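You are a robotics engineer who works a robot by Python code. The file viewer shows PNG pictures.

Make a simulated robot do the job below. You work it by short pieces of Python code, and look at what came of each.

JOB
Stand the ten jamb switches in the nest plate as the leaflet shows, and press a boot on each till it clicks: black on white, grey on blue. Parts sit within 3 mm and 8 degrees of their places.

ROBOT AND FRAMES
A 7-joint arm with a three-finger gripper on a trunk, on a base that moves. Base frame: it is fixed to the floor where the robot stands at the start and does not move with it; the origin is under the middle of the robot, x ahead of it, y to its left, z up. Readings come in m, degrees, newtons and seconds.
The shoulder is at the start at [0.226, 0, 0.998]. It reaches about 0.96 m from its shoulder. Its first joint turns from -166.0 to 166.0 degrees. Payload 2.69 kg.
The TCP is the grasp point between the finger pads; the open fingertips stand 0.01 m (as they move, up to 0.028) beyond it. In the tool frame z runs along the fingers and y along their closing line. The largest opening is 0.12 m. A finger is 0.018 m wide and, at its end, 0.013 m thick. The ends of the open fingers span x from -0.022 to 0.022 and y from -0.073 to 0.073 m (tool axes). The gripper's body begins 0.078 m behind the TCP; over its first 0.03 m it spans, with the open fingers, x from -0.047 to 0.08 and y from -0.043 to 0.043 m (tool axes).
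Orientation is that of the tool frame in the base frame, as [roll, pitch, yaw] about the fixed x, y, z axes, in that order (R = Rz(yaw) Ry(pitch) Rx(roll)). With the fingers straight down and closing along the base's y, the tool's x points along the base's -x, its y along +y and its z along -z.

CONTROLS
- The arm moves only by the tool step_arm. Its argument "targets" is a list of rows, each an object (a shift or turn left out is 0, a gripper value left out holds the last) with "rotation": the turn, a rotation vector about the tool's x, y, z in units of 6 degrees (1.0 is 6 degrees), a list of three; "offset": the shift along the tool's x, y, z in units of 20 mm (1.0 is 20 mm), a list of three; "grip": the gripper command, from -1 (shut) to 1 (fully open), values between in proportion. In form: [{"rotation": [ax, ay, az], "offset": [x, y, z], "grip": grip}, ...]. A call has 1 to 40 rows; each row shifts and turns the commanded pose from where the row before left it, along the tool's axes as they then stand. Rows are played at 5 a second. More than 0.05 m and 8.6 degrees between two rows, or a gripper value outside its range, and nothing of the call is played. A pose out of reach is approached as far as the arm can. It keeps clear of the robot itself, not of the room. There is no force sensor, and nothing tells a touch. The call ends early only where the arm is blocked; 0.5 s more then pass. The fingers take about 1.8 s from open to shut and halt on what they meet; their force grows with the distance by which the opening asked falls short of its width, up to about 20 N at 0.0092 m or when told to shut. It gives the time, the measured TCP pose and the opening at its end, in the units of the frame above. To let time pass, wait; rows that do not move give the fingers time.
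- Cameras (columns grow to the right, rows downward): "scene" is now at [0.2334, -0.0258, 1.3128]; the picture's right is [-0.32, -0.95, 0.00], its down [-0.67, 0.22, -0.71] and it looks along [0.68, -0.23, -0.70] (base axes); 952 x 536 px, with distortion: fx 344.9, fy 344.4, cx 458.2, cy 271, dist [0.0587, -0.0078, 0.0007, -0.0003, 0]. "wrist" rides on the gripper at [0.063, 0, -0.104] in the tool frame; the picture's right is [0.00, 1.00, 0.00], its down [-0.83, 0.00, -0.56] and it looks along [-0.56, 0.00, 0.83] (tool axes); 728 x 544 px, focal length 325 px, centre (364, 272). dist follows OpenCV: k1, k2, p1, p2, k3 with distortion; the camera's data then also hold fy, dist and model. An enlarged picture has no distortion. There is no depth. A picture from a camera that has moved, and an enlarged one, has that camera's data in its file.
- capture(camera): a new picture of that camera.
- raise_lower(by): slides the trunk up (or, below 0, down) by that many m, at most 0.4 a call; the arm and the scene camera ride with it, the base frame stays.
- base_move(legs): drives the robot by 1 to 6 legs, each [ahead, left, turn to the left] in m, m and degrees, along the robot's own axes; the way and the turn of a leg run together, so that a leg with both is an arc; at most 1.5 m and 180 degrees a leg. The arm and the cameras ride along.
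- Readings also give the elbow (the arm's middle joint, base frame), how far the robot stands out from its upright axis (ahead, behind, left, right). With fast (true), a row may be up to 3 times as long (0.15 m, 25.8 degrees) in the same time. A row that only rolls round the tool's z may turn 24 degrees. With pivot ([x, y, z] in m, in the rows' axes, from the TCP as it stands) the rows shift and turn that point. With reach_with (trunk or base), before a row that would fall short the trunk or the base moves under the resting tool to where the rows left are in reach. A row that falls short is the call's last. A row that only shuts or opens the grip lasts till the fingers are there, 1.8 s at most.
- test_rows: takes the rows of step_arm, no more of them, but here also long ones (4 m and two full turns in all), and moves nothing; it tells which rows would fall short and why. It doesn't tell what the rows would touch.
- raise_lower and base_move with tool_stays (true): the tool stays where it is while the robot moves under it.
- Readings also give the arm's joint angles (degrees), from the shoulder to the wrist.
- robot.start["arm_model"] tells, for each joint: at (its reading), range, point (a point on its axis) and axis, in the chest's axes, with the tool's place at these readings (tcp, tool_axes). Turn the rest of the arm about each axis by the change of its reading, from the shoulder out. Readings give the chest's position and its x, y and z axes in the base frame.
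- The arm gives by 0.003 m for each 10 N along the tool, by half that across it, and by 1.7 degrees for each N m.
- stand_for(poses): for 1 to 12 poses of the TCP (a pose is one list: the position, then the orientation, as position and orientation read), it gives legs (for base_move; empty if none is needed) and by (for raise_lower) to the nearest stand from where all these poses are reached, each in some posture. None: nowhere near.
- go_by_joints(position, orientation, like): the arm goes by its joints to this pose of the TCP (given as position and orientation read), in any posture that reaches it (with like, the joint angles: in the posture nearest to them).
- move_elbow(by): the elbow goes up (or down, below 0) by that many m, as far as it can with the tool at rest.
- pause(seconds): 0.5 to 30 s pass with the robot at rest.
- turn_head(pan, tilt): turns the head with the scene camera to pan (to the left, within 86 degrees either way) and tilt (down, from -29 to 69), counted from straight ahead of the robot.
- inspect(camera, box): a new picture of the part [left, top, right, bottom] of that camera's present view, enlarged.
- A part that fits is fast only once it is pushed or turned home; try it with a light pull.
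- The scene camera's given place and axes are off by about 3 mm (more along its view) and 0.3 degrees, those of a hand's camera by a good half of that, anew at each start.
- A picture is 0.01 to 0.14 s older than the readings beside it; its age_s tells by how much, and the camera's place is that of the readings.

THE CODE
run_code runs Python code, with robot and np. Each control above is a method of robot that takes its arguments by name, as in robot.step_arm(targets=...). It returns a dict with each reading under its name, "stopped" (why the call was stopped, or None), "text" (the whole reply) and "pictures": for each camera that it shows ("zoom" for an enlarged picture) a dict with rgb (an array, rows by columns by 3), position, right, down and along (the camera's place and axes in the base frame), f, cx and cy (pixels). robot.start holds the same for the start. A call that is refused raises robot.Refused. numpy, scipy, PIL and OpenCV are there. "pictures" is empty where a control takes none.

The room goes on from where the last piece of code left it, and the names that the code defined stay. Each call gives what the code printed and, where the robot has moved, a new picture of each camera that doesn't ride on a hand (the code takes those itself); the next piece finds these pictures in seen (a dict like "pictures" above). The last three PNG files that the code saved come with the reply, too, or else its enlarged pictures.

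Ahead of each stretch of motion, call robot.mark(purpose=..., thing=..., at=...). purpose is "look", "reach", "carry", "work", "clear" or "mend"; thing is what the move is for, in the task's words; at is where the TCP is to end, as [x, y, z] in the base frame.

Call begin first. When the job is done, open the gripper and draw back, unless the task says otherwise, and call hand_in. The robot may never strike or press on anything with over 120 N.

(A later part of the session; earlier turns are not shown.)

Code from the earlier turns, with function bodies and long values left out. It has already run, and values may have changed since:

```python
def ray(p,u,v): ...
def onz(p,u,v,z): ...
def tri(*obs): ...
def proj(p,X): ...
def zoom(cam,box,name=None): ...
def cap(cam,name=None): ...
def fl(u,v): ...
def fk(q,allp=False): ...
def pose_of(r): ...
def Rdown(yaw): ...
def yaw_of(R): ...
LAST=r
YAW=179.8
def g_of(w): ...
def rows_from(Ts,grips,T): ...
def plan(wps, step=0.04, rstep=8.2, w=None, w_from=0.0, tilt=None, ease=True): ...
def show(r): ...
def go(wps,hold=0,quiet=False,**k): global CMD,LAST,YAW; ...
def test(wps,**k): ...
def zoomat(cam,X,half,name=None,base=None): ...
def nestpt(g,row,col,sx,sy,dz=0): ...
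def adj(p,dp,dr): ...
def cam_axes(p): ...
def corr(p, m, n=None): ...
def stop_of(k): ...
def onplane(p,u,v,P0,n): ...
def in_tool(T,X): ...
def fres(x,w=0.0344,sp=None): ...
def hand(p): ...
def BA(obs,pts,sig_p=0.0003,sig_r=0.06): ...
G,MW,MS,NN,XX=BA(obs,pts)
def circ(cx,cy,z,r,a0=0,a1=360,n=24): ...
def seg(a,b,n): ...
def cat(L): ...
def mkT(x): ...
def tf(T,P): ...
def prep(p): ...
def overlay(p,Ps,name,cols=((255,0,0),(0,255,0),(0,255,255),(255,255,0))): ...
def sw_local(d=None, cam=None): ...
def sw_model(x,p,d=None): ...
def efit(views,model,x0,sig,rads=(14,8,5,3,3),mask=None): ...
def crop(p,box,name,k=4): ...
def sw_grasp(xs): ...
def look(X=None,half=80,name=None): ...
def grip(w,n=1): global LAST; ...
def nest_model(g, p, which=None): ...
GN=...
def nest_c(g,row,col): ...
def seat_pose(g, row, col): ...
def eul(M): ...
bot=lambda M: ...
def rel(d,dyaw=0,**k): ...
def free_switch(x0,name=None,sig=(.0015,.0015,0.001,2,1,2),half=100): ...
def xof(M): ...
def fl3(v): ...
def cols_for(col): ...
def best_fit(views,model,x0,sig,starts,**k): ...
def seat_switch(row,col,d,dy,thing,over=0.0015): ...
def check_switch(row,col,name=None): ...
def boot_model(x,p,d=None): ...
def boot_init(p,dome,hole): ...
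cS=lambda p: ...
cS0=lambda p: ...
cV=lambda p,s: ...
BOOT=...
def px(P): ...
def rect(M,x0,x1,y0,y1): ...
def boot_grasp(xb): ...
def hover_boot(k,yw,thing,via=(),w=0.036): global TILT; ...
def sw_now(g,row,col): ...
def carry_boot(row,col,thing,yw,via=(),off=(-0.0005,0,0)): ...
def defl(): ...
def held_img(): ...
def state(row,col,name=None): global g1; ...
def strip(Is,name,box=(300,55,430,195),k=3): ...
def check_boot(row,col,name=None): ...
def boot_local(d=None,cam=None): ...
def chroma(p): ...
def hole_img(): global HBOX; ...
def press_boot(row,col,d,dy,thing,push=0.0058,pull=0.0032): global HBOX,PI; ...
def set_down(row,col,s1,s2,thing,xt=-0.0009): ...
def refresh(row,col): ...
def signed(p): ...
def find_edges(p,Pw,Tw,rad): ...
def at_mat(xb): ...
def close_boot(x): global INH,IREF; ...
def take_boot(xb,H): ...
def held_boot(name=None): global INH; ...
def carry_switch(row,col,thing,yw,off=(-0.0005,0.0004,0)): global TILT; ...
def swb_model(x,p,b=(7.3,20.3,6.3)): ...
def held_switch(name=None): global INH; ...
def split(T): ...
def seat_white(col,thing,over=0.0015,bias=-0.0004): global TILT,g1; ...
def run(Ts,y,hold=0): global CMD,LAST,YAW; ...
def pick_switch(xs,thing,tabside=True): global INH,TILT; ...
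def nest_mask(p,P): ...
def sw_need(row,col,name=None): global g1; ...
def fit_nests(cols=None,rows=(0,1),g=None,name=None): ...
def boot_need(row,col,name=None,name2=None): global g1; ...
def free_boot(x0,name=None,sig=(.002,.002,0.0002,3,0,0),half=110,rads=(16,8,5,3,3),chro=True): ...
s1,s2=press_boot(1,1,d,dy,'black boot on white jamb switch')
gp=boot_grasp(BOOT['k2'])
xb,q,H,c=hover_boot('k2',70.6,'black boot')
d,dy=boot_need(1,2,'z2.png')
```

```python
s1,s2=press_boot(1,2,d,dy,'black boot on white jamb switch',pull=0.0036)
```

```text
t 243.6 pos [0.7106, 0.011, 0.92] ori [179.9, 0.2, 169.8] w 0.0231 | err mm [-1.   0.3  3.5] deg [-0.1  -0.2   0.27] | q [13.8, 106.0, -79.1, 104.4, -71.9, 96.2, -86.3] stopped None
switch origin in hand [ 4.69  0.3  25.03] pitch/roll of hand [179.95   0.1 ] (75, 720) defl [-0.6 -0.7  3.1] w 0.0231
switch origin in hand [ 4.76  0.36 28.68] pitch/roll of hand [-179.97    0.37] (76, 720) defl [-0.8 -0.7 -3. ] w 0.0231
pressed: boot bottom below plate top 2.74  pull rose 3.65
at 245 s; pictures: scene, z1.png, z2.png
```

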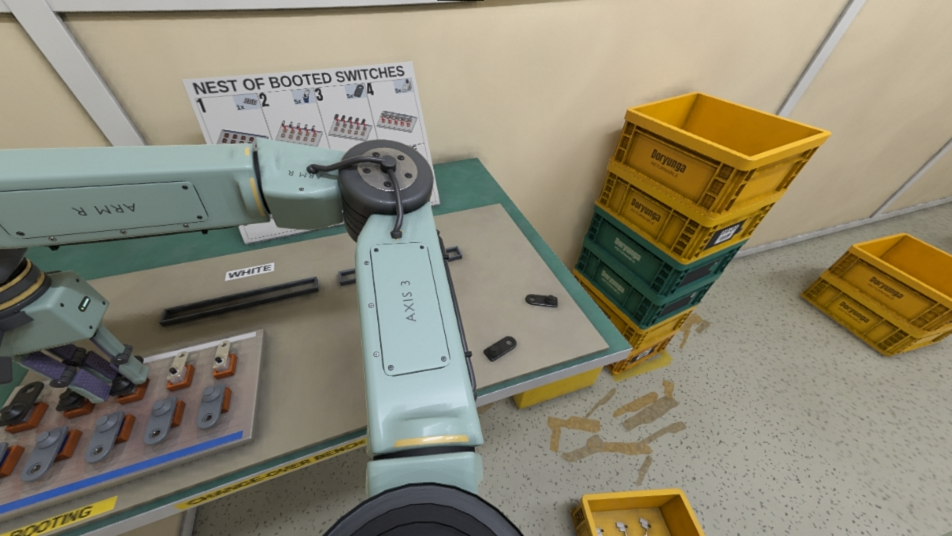

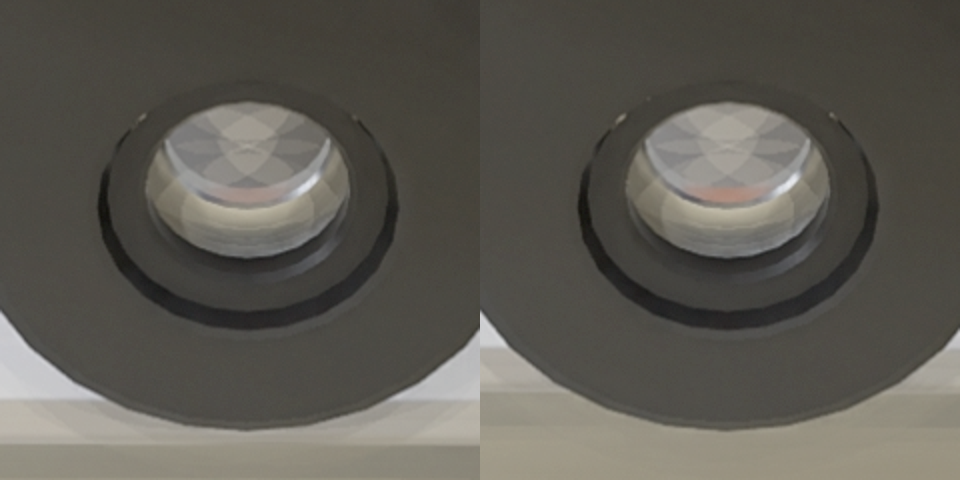

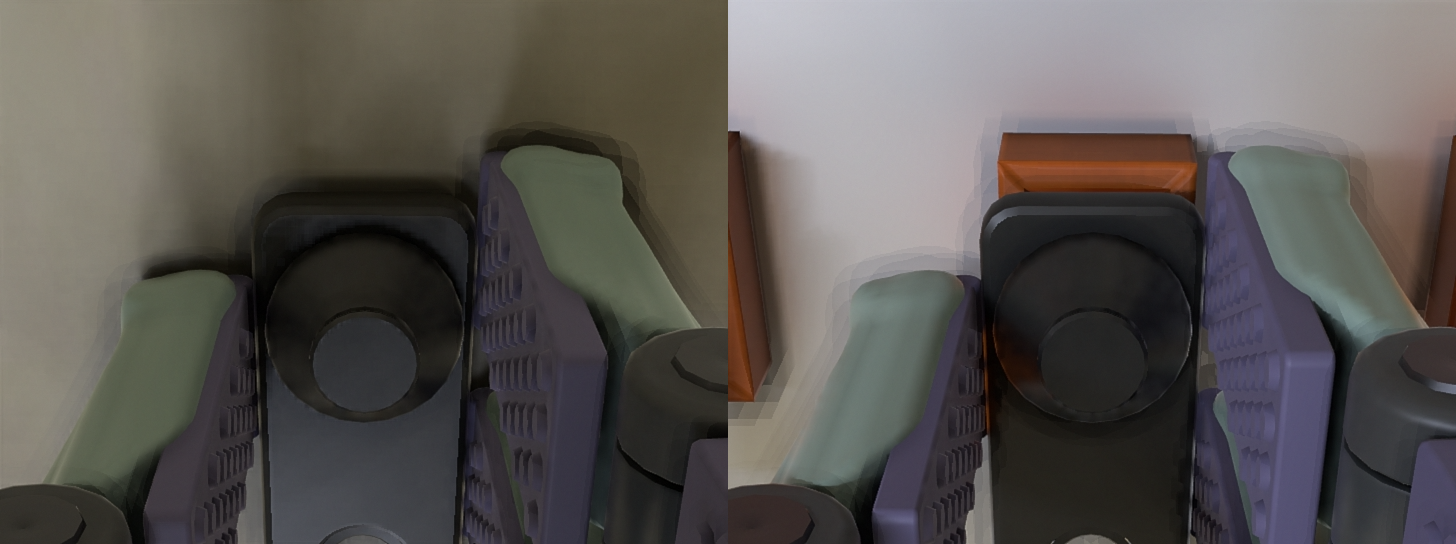

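```python
set_down(1,2,s1,s2,'booted white switch')
c=check_boot(1,2,'z3.png');refresh(1,3);refresh(1,4)
gp=boot_grasp(BOOT['k3']);print(test([(gp[0],gp[1],0.94,97),(*gp,97)]))
xb,q,H,c=hover_boot('k3',97,'black boot');print(LAST['elbow'])
take_boot(xb,H)
carry_boot(1,3,'black boot onto white jamb switch',GN[3]+180,off=(0,0.0008,0.001))
d,dy=boot_need(1,3,'z2.png')
```

```text
boot vs ideal before set-down [-0.6748  0.5408  0.9091]
t 246.4 pos [0.7107, 0.0113, 0.9192] ori [-180.0, 0.4, 169.8] w 0.0357 | err mm [-1.2  0.1 -1.8] deg [ 0.   -0.4   0.27] | q [13.9, 106.1, -79.1, 104.5, -72.0, 96.2, -86.4] stopped None
boot vs ideal plate [-1.0103  0.4781 -3.0212] [-0.16  0.04  0.09] (93, 104)
switch 1 3 now [-1.1127  0.1401  0.2943] [-0.19 -4.37 -0.09] (81, 114) before [-1.5   0.35  0.  ] [-0.  -3.4 -0.1]
switch 1 4 now [-0.6705 -0.6191  0.0707] [-0.36 -0.96 -0.28] (89, 114) before [-0.65 -0.1   0.  ] [0. 0. 0.]
every row is in reach
t 250.3 pos [0.538, -0.4421, 0.9006] ori [179.5, -0.2, 96.9] w 0.0357 | err mm [-1.7  0.2 -3.1] deg [-0.5  0.2  0.1] | q [103.4, 101.8, -68.8, 135.5, -66.6, 95.3, -71.1] stopped None
boot [ 0.2932 -0.6471 -0.3449 -0.9412  0.      0.    ] (65, 104) hand-cmd [-1.3146 -0.0173 -2.8208]
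[0.2028, -0.5672, 1.0835]
t 251.3 pos [0.5397, -0.4427, 0.8871] ori [180.0, 0.3, 96.0] w 0.0357 | err mm [-1.5  0.3 -0.1] deg [-0.   -0.3  -0.03] | q [102.9, 101.5, -71.1, 136.1, -68.6, 94.3, -69.5] stopped None
before closing [ 5.049  -0.5481 27.7869] (69, 104) defl [-0.9  0.1  0.3]
t 252.5 pos [0.5379, -0.4425, 0.8881] ori [179.9, 0.2, 95.8] w 0.0232 | err mm [-3.3  0.5  0.9] deg [-0.1  -0.2   0.17] | q [103.1, 101.5, -71.0, 136.3, -68.7, 94.4, -69.4] stopped None
held [ 4.8879 -0.1121 27.7884] [-179.9     0.13    0.2 ] (62, 104)
t 255.9 pos [0.7016, -0.0399, 0.9333] ori [179.9, 0.5, 169.3] w 0.0232 | err mm [-1.6  0.7 -2.7] deg [-0.1  -0.5   0.37] | q [23.0, 108.7, -76.8, 110.1, -68.3, 95.2, -88.6] stopped None
boot in hand [ 4.8934 -0.2106 27.8173] [-179.89    0.1    -0.06] (90, 104)
grid [ 0.5808 -0.5457  1.2297 -0.0415] (79, 720) need [  0.0121  -0.3244 -11.0117] yaw 0.15 defl [-1.1  0.5 -3.2]
at 256 s; pictures: scene, z3.png, z1.png, z2.png
```

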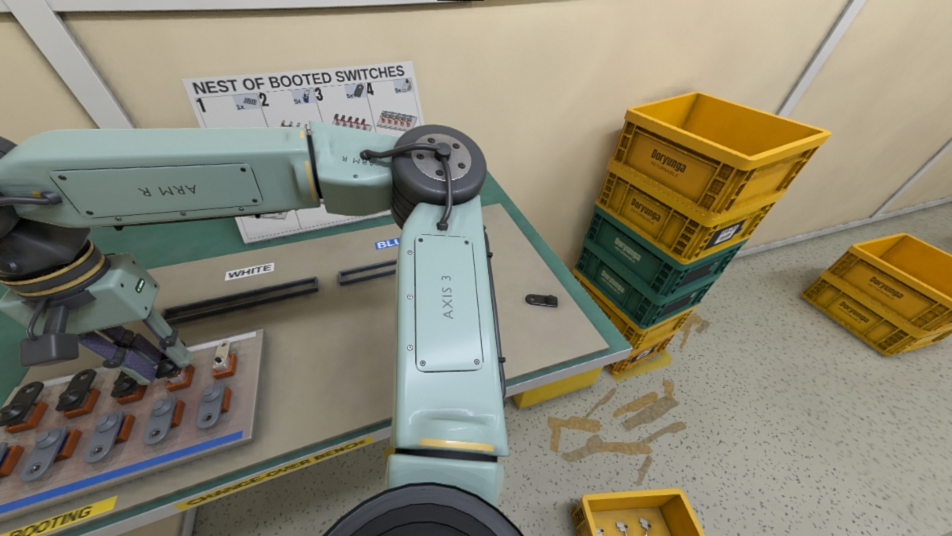

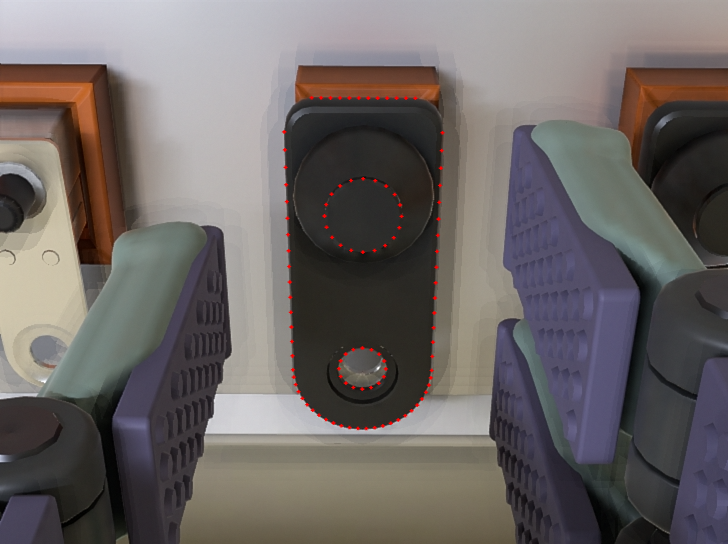

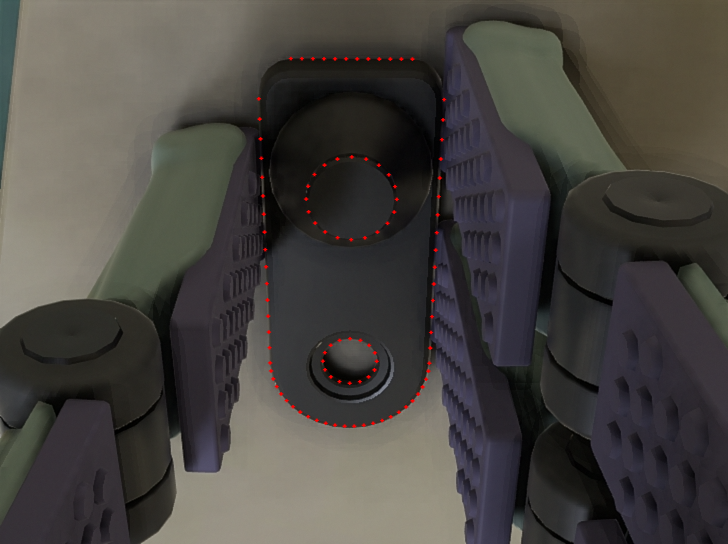

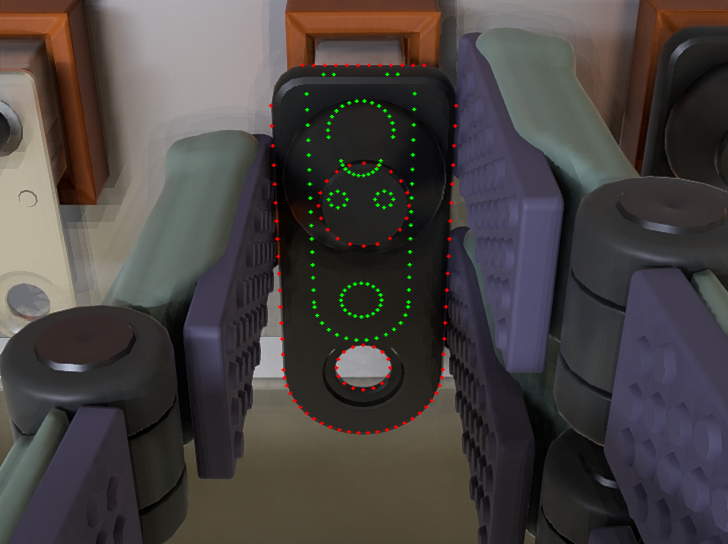

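```python
s1,s2=press_boot(1,3,d,dy,'black boot on white jamb switch',pull=0.0034)
```

```text
t 257.9 pos [0.7005, -0.0393, 0.92] ori [179.7, 0.5, 169.8] w 0.0232 | err mm [-1.6  1.4  2.8] deg [-0.3  -0.5   0.01] | q [23.1, 107.6, -77.9, 111.3, -69.7, 94.1, -88.6] stopped None
switch origin in hand [ 3.9  -0.02 25.27] pitch/roll of hand [179.78   0.51] (70, 720) defl [-1.1  0.8  2.2] w 0.0232
switch origin in hand [ 3.85  0.01 29.36] pitch/roll of hand [179.77   0.4 ] (73, 720) defl [-1.4  0.6 -1.9] w 0.0232
pressed: boot bottom below plate top 2.54  pull rose 4.09
at 259 s; pictures: scene, z1.png, z2.png
```

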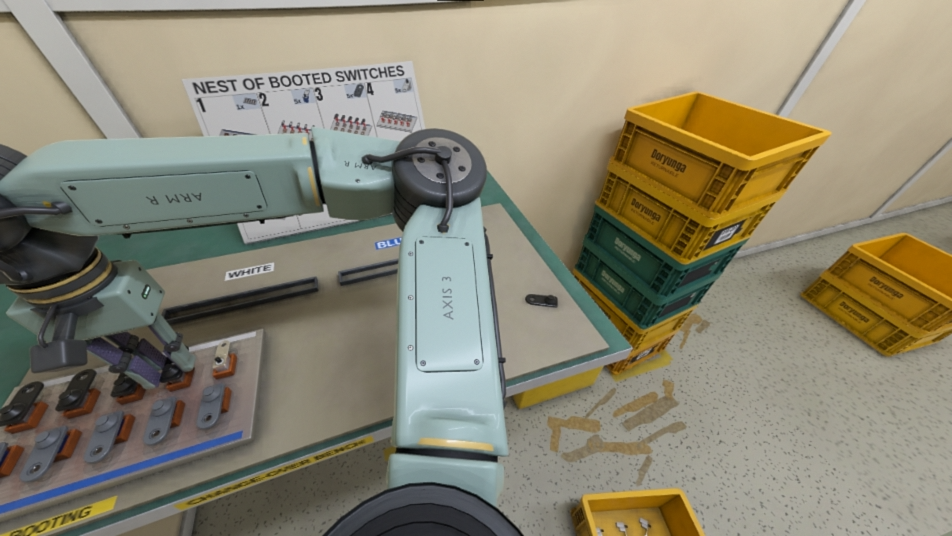

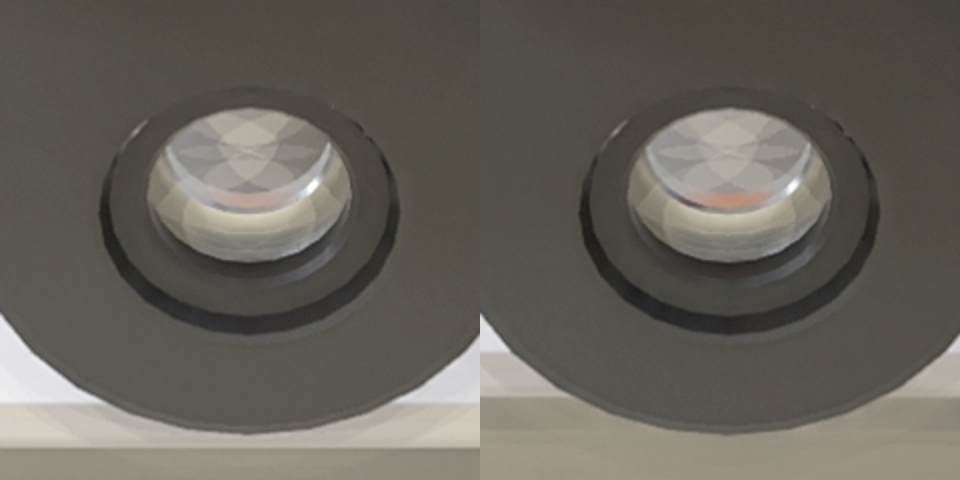

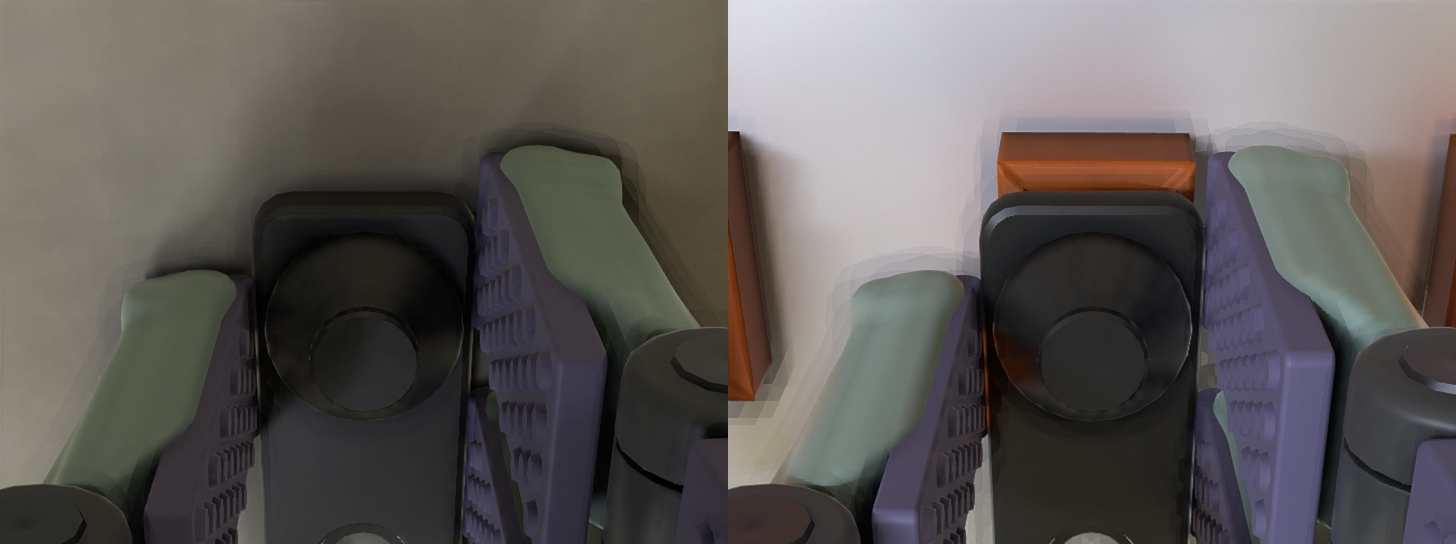

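```python
set_down(1,3,s1,s2,'booted white switch')
c=check_boot(1,3,'z3.png');refresh(1,4)
gp=boot_grasp(BOOT['k1']);print(test([(gp[0],gp[1],0.94,52.4),(*gp,52.4)]))
xb,q,H,c=hover_boot('k1',52.4,'black boot');print(LAST['elbow'])
take_boot(xb,H)
carry_boot(1,4,'black boot onto white jamb switch',GN[3],off=(0,0.0008,0.001))
d,dy=boot_need(1,4,'z2.png','z4.png')
```

```text
boot vs ideal before set-down [-0.4418  0.5835  1.534 ]
t 261.0 pos [0.7023, -0.0392, 0.9191] ori [179.9, 0.5, 169.7] w 0.0355 | err mm [-0.4  1.  -2. ] deg [-0.1  -0.5   0.12] | q [22.9, 107.7, -78.0, 111.2, -69.7, 94.1, -88.5] stopped None
boot vs ideal plate [-1.1044 -0.1923 -3.0885] [-0.22 -0.13  0.16] (94, 104)
switch 1 4 now [-0.5965 -0.43    0.2492] [-0.15 -1.23 -0.18] (87, 114) before [-0.65 -0.1   0.  ] [0. 0. 0.]
every row is in reach
t 265.9 pos [0.582, -0.5726, 0.8994] ori [179.7, -0.5, 52.1] w 0.0355 | err mm [-0.5  0.4 -4.3] deg [-0.3  0.5  0.3] | q [100.2, 102.1, -77.0, 113.3, -73.5, 96.4, -46.2] stopped None
boot [ 1.3511 -0.0738 -0.1788  0.2348  0.      0.    ] (56, 104) hand-cmd [-0.7622  0.6215 -3.9859]
[0.222, -0.5764, 1.0851]
t 267.0 pos [0.5825, -0.5719, 0.888] ori [179.8, -0.3, 52.7] w 0.0355 | err mm [-2.1  1.8  0.8] deg [-0.2   0.3   0.14] | q [99.9, 101.2, -78.5, 113.7, -74.9, 95.5, -46.5] stopped None
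before closing [-5.4989  0.2255 27.7694] (58, 104) defl [-3.7  0.9 -0.4]
t 268.2 pos [0.5803, -0.5701, 0.887] ori [179.9, -0.2, 52.7] w 0.0234 | err mm [-4.3  3.6 -0.2] deg [-0.1   0.2   0.14] | q [100.1, 101.3, -78.4, 114.2, -74.9, 95.6, -46.3] stopped None
held [-5.4432  1.9416 27.7936] [179.78   0.15 179.05] (34, 104)
t 272.0 pos [0.6915, -0.09, 0.9321] ori [-179.8, -0.4, -10.5] w 0.0234 | err mm [-2.5 -0.5 -3.9] deg [0.2  0.4  0.17] | q [32.5, 110.9, -76.1, 115.5, -65.6, 92.5, 87.2] stopped None
boot in hand [-5.437   0.9749 27.8013] [179.78   0.14 178.42] (74, 104)
grid [-0.118   1.3366  0.4406 -0.021 ] (80, 480) need [ -0.0374  -0.5949 -10.6141] yaw -1.41 defl [-0.5  0.2 -4. ]
at 272 s; pictures: scene, z1.png, z4.png, z2.png
```

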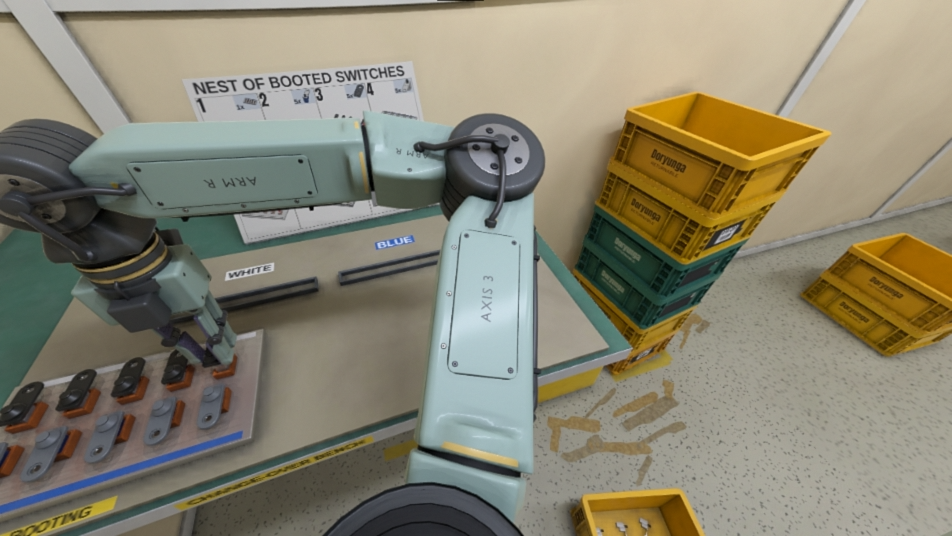

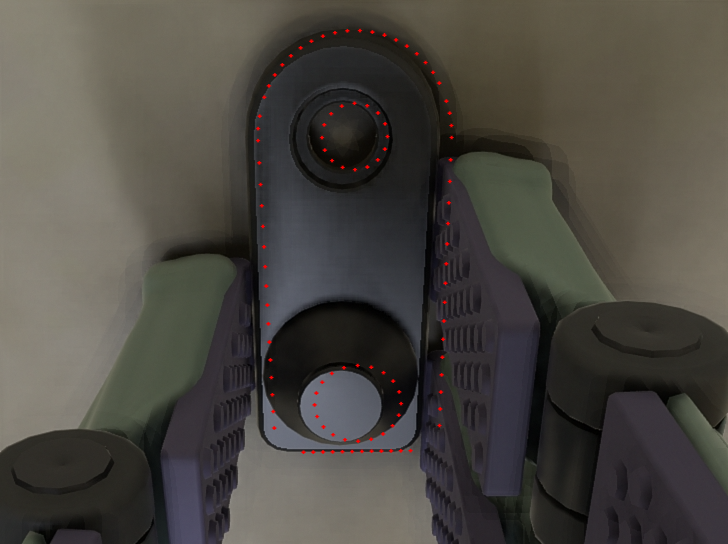

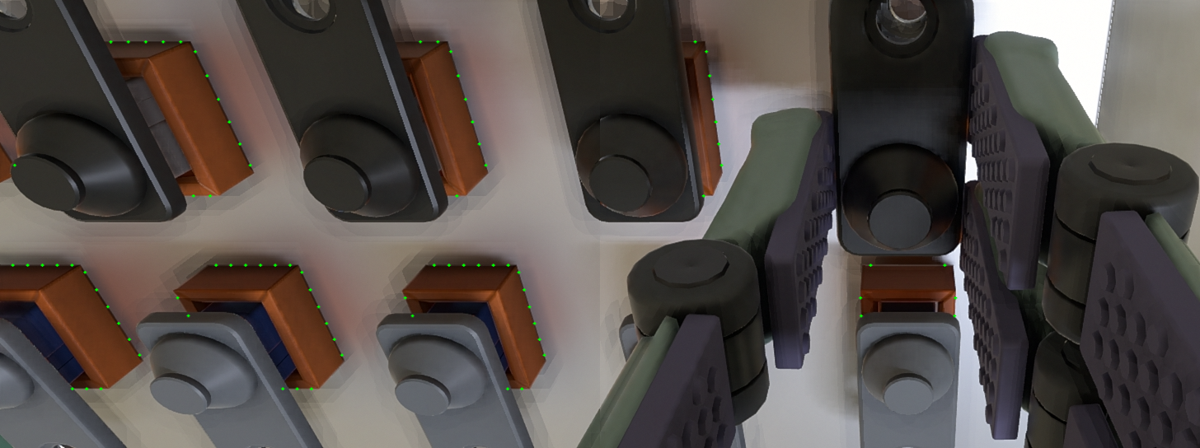

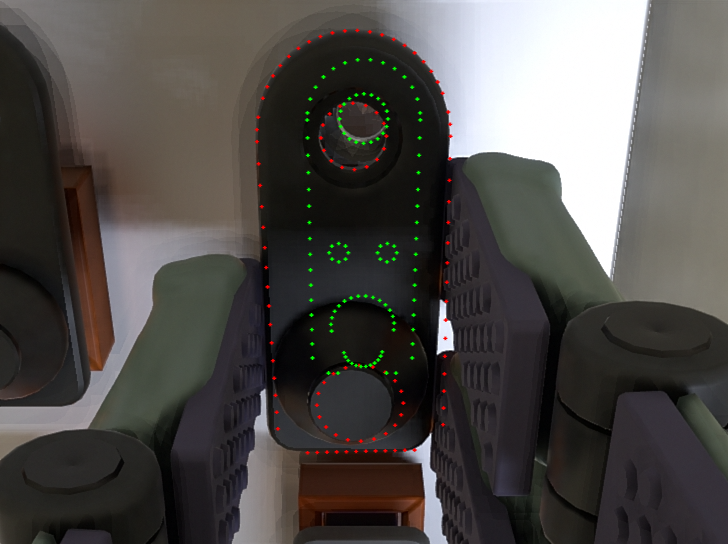

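```python
INH=mkT([-0.0054,-0.0002,0.0278,180,180,0.1])
d,dy=boot_need(1,4,'z2.png')
```

```text
boot in hand [-5.4796 -0.0696 27.7574] [-179.99    0.11 -179.7 ] (87, 104)
grid [-0.1202  1.3403  0.4375 -0.0223] (80, 480) need [ -0.1905  -1.6265 -10.6647] yaw 0.46 defl [-0.5  0.2 -4. ]
at 272 s; pictures: z2.png
```

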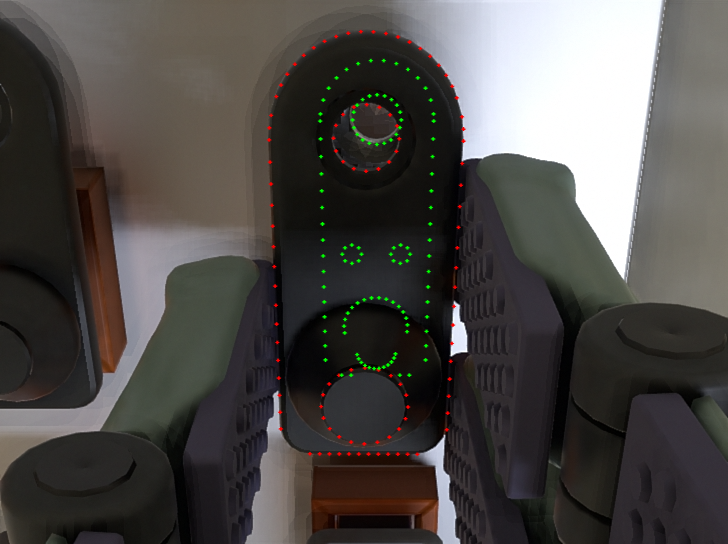

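```python
s1,s2=press_boot(1,4,d,dy,'black boot on white jamb switch',push=0.0062,pull=0.003)
```

```text
t 274.1 pos [0.6926, -0.0911, 0.9196] ori [-179.6, -0.5, -10.0] w 0.0234 | err mm [-1.2  0.   2.4] deg [0.4  0.5  0.13] | q [32.6, 110.1, -77.4, 116.5, -66.9, 91.4, 87.0] stopped None
switch origin in hand [-5.34  0.14 25.48] pitch/roll of hand [-179.73   -0.56] (81, 480) defl [-0.9 -0.5  2.8] w 0.0234
switch origin in hand [-5.28  0.06 28.59] pitch/roll of hand [-179.8    -0.48] (81, 480) defl [-2.6  0.  -3.1] w 0.0234
pressed: boot bottom below plate top 2.27  pull rose 3.1
at 275 s; pictures: scene, z1.png, z2.png
```

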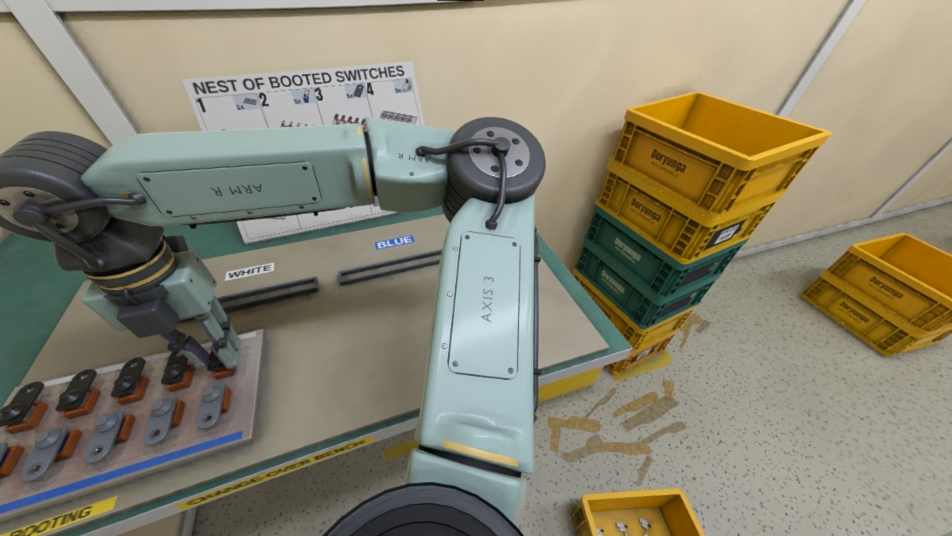

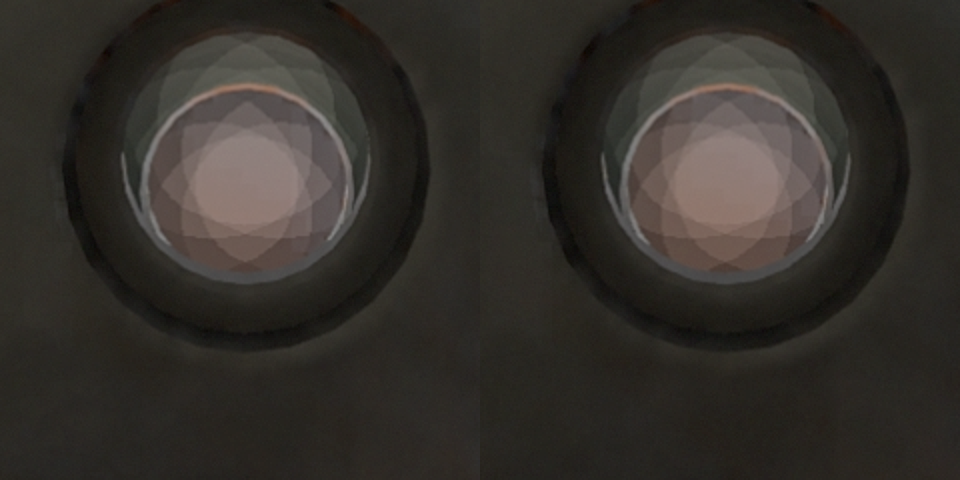

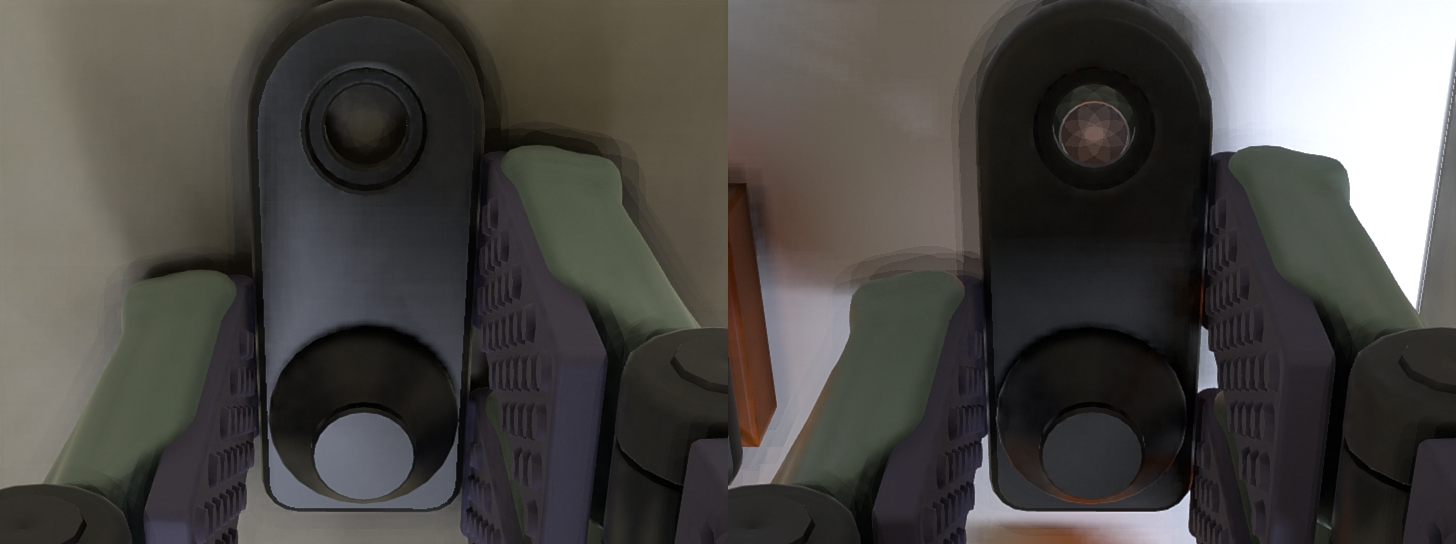

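```python
set_down(1,4,s1,s2,'booted white switch')
c=check_boot(1,4,'z3.png')
cap('wrist','w.png')
sc_=cap('scene');zs=zoom('scene',[0,345,240,490],'z1.png')
```

```text
boot vs ideal before set-down [-0.4469 -0.2278  0.8306]
t 276.9 pos [0.693, -0.0915, 0.9189] ori [-179.6, -0.5, -10.0] w 0.0368 | err mm [-1.2 -0.1 -3.2] deg [0.4  0.5  0.13] | q [32.7, 110.2, -77.4, 116.7, -66.9, 91.3, 87.0] stopped None
boot vs ideal plate [-0.7446 -0.3315 -2.2943] [-0.13 -0.67  0.04] (94, 104)
at 278 s; pictures: scene, z3.png, w.png, z1.png
```

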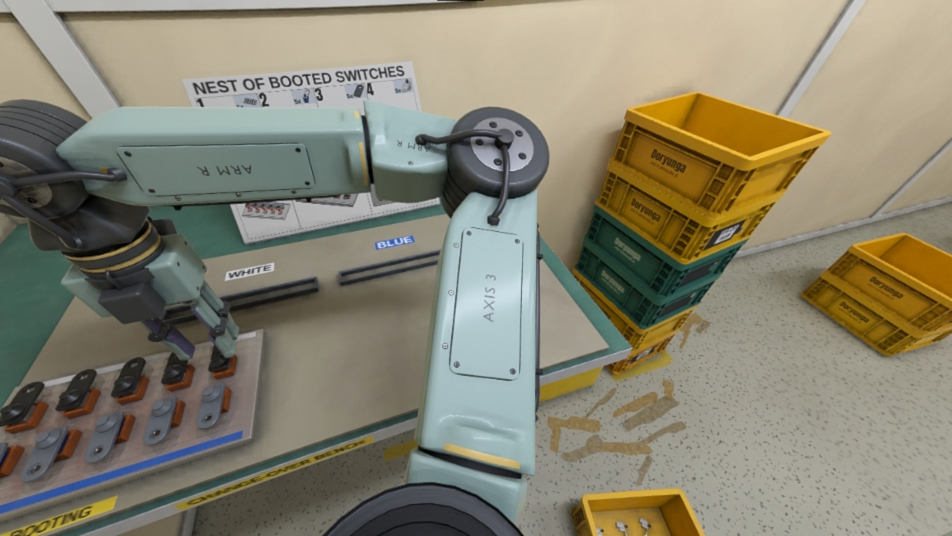

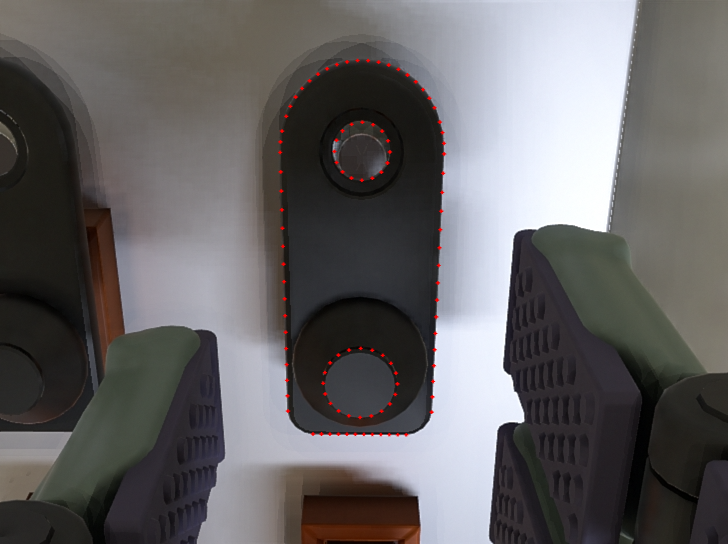

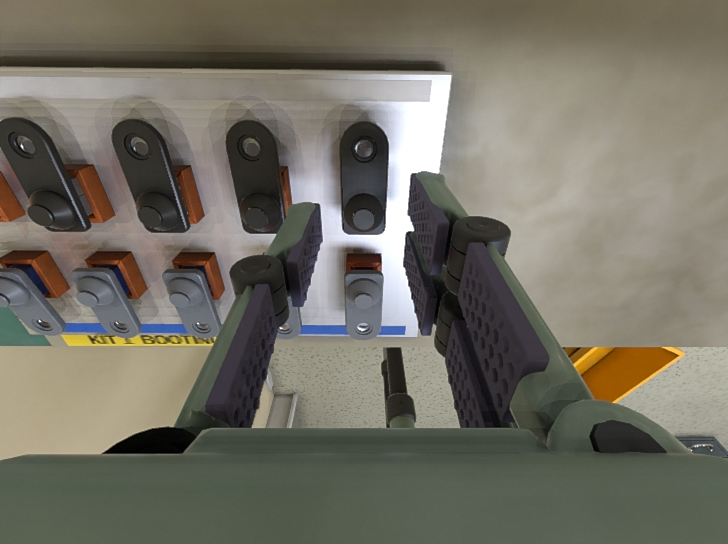

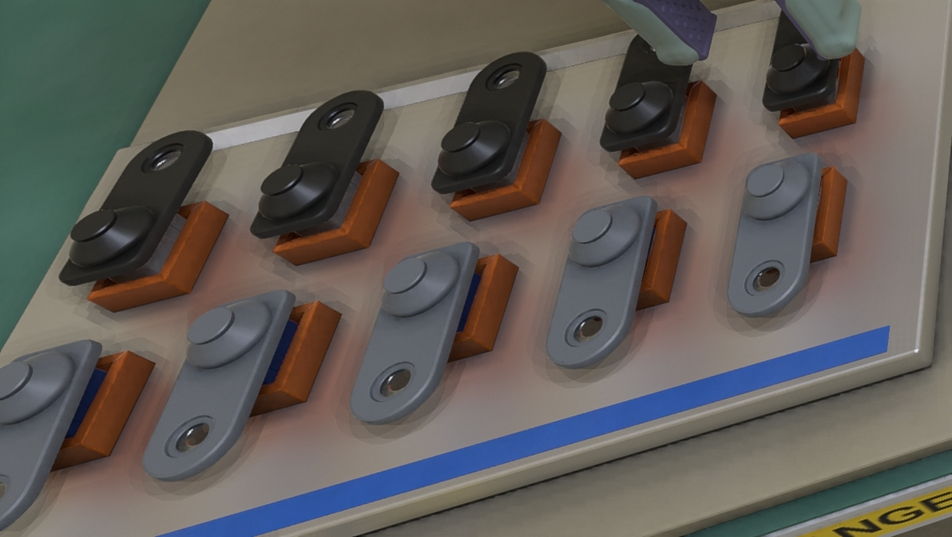

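```python
def reg(p,g):  # move a camera so that the grid it saw (g) falls on GN
    D=mkT([*GN[:4],0,0])@np.linalg.inv(mkT([*g[:4],0,0]));q={k:v for k,v in p.items()}
    q['position']=tf(D,np.array([p['position']]))[0]
    for k in('right','down','along'): q[k]=D[:3,:3]@p[k]
    return q
gw_,q,_=fit_nests();print('wrist grid',q)
sv=[cS(zoom('scene',b)) for b in([0,370,150,490],[100,340,250,460])]
gs_,q=efit(sv,nest_model,GN,[.002,.002,.002,.5,0,0,0,0,0],rads=(10,6,4,3),mask=nest_mask);print('scene grid',(gs_-GN)[:4]*[1e3,1e3,1e3,1],q)
bw=reg(corr(cap('wrist'),MW),gw_);bs=reg(cS(sc_),gs_)
for row in (0,1):
    for col in range(5):
        M0=seat_pose(GN,row,col);X=tf(M0,np.array([[-0.014,0,0]]))[0];V=[]
        u,v=proj(bw,X)[0]
        if u>10 and (row,col) not in((0,3),): V.append(reg(corr(zoomat('wrist',X,85,None,bw),MW),gw_))
        V.append(reg(cS(zoomat('scene',X,80,None,bs)),gs_))
        st=[np.r_[M0[:3,0]*dx,0,0,dp] for dx,dp in((-0.0008,0),(-0.0017,-4))]
        x,q=best_fit(V,boot_model,xof(M0)-[0,0,0.002,0,0,0],(.001,.001,0.0007,1.5,1,2),st,rads=(8,5,3,3))
        E=np.linalg.inv(M0)@mkT(x);cen=tf(E,np.array([[-0.0144,0,0.006]]))[0]-[-0.0144,0,0.004]
        print(row,col,'origin',(E[:3,3]*1e3).round(1),'angles',eul(E).round(1),'centre off',(cen*1e3).round(1),round(np.linalg.norm(cen)*1e3,1),q)
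        if (row,col)==(0,0):
            for i,v in enumerate(V): overlay(v,[boot_model(x,v)[0]],'z%d.png'%(i+1))
```

```text
wrist grid (83, 480)
scene grid [ 0.8227  0.5154 -0.5958  0.0312] (191, 480)
0 0 origin [-1.2 -0.4 -1.6] angles [ 0.4 -5.   0.3] centre off [-1.7 -0.6 -0.9] 2.0 (92, 208)
0 1 origin [-1.   0.5 -1.8] angles [ 0.2 -2.   0. ] centre off [-1.2  0.4 -0.3] 1.3 (186, 208)
0 2 origin [-1.2  0.4 -1.7] angles [ 0.1 -2.8  0.3] centre off [-1.4  0.3 -0.4] 1.5 (188, 208)
0 3 origin [-1.  -0.3 -1.9] angles [ 0.  -2.8  0.1] centre off [-1.2 -0.3 -0.6] 1.4 (96, 104)
0 4 origin [-1.  -0.  -1.8] angles [-0.1 -2.   0.1] centre off [-1.2 -0.1 -0.3] 1.3 (186, 208)
1 0 origin [-1.1 -0.2 -1.9] angles [ 0.2 -1.8 -0.5] centre off [-1.2 -0.1 -0.3] 1.3 (92, 104)
1 1 origin [-0.9  0.1 -1.9] angles [-0.2 -1.3 -0.4] centre off [-1.   0.2 -0.2] 1.1 (170, 208)
1 2 origin [-0.8  0.3 -2. ] angles [-0.1 -0.6 -0.1] centre off [-0.9  0.4 -0.2] 1.0 (179, 208)
1 3 origin [-0.8 -0.3 -2. ] angles [ 0.4 -0.5 -0.1] centre off [-0.9 -0.3 -0.1] 0.9 (150, 208)
1 4 origin [-0.8 -0.3 -2.1] angles [-0.1 -0.5 -0. ] centre off [-0.9 -0.3 -0.2] 1.0 (138, 208)
at 278 s; pictures: z1.png, z2.png
```

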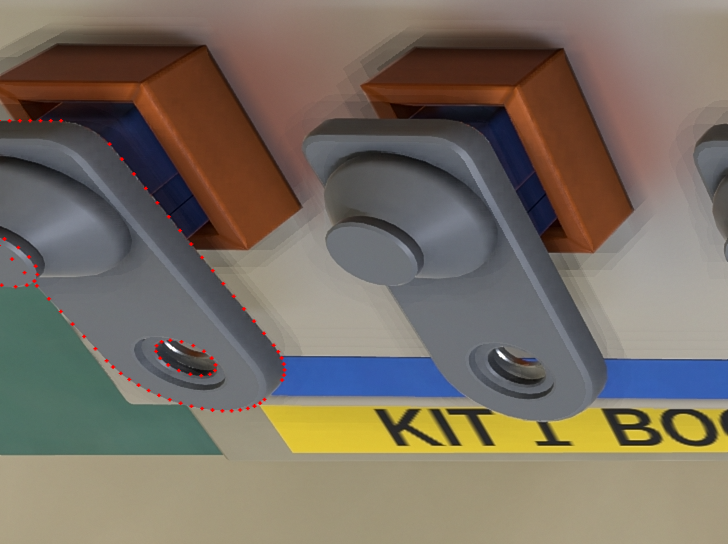

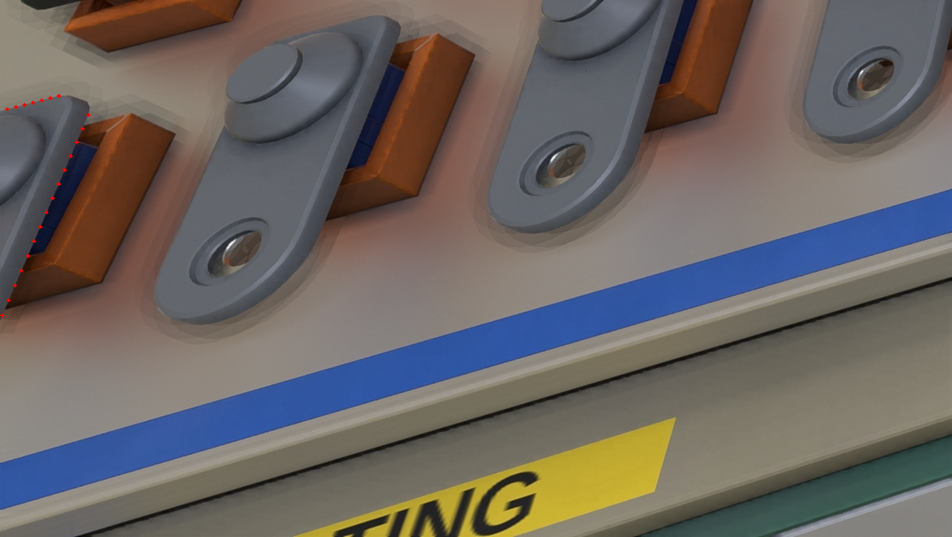

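```python
robot.mark(purpose='clear',thing='finished nest plate',at=[0.66,0.0,1.03])
go([(0.69,-0.085,0.975,YAW),(0.66,0.0,1.03,YAW)],step=[0.025,0.035],w=0.12,w_from=0.3,hold=4)
b=cap('wrist','w.png');bc=corr(b,MW)
wv=[corr(zoomat('wrist',np.mean([nest_c(GN,r_,c_) for r_ in(0,1) for c_ in cs],0),100,None,bc),MW) for cs in((0,1),(2,),(3,4))]
gw_,q=best_fit(wv,nest_model,GN,[.002,.002,.002,.5,0,0,0,0,0],[np.r_[sx*1e-3,sy*1e-3,np.zeros(7)] for sx,sy in((0,0),(0,1.5),(1.5,1),(-1.5,1))],rads=(10,6,4,3),mask=nest_mask);print((gw_-GN)[:4]*[1e3,1e3,1e3,1],q)
bw=reg(bc,gw_)
for row in (0,1):
    for col in range(5):
        M0=seat_pose(GN,row,col);X=tf(M0,np.array([[-0.014,0,0]]))[0]
        V=[reg(corr(zoomat('wrist',X,62,None,bw),MW),gw_),reg(cS(zoomat('scene',X,80,None,bs)),gs_)]
        st=[np.r_[M0[:3,0]*dx,0,0,dp] for dx,dp in((-0.0008,0),(-0.0012,-2.5),(-0.0015,-5))]
        x,q=best_fit(V,boot_model,xof(M0)-[0,0,0.002,0,0,0],(.001,.001,0.0005,1.5,1,2),st,rads=(8,5,3,3))
        E=np.linalg.inv(M0)@mkT(x);cen=tf(E,np.array([[-0.0144,0,0.006]]))[0]-[-0.0144,0,0.004]
        print(row,col,'origin',(E[:3,3]*1e3).round(1),'angles',eul(E).round(1),'centre off',round(np.linalg.norm(cen)*1e3,1),q)
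        if (row,col)==(0,0): overlay(V[0],[boot_model(x,V[0])[0]],'z1.png')
zoom('scene',[0,335,270,495],'z2.png');
```

```text
t 279.8 pos [0.6589, 0.0031, 1.0262] ori [180.0, -0.4, -10.2] w 0.1201 | err mm [-1.1  3.1 -3.8] deg [-0.    0.4   0.33] | q [16.4, 116.3, -68.7, 104.1, -59.0, 102.1, 96.5] stopped None
[ 0.9496  0.8247 -0.5994 -0.0109] (103, 720)
0 0 origin [-1.2 -0.6 -1.6] angles [-0.3 -4.9  0.3] centre off 2.0 (118, 208)
0 1 origin [-1.   0.2 -1.8] angles [-0.6 -2.1 -0.3] centre off 1.3 (172, 208)
0 2 origin [-1.1  0.2 -1.8] angles [-0.8 -3.  -0.2] centre off 1.5 (157, 208)
0 3 origin [-1.  -0.3 -1.8] angles [-0.  -2.5  0.2] centre off 1.4 (179, 208)
0 4 origin [-0.9  0.1 -1.9] angles [ 0.2 -2.1  0.1] centre off 1.2 (179, 208)
1 0 origin [-0.8  0.1 -1.5] angles [ 0.3 -1.8 -0.4] centre off 1.0 (152, 208)
1 1 origin [-0.7  0.5 -1.6] angles [ 0.6 -1.5 -0.1] centre off 1.0 (148, 208)
1 2 origin [-0.7  0.7 -1.7] angles [-0.1 -0.8  0.1] centre off 1.0 (143, 208)
1 3 origin [-0.7 -0.2 -1.9] angles [ 0.7 -0.7  0.1] centre off 0.8 (154, 208)
1 4 origin [-0.7 -0.4 -1.9] angles [-0.1 -0.6  0.1] centre off 0.8 (158, 208)
at 280 s; pictures: scene, w.png, z1.png, z2.png
```

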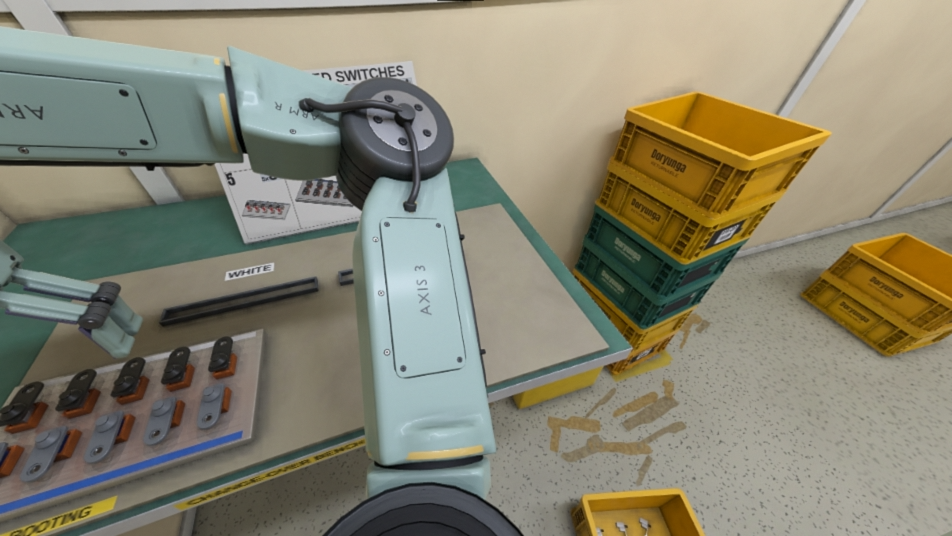

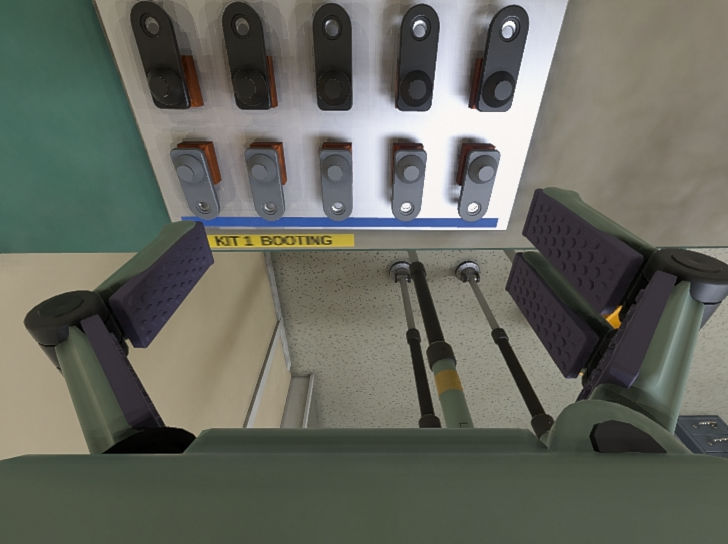

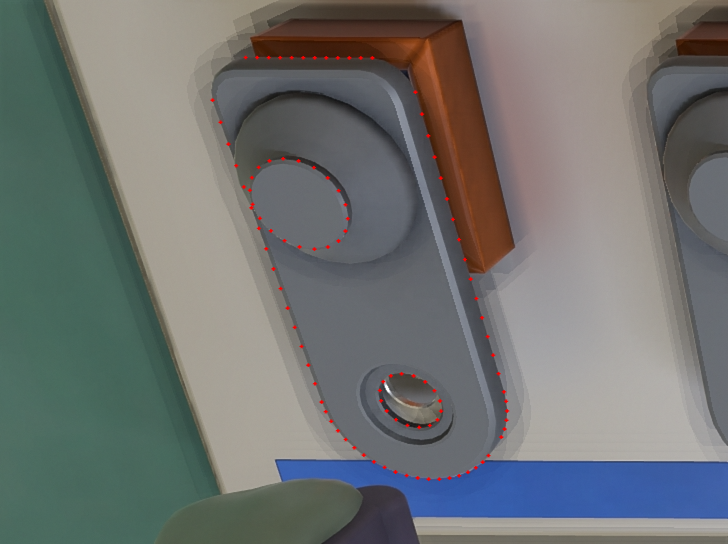

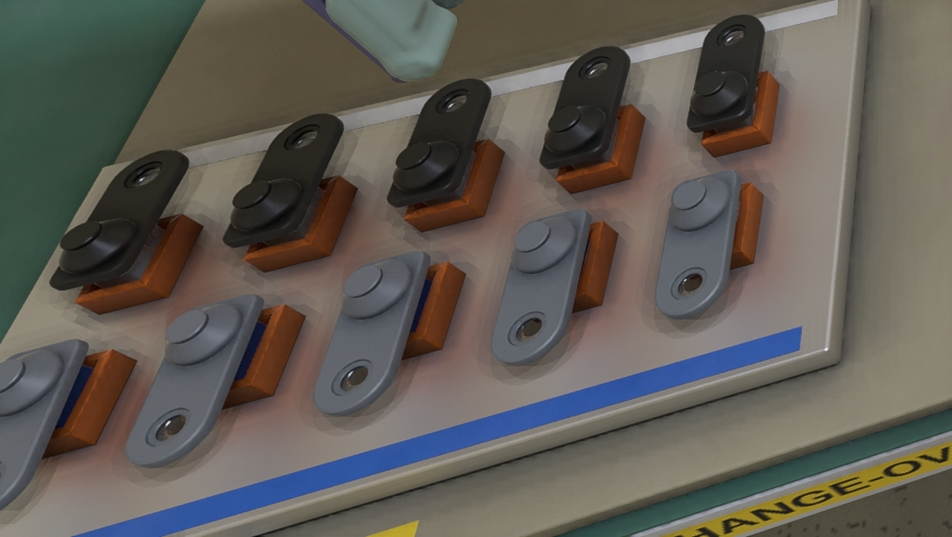

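Request:
hand_in()

```text
Handed in.
```

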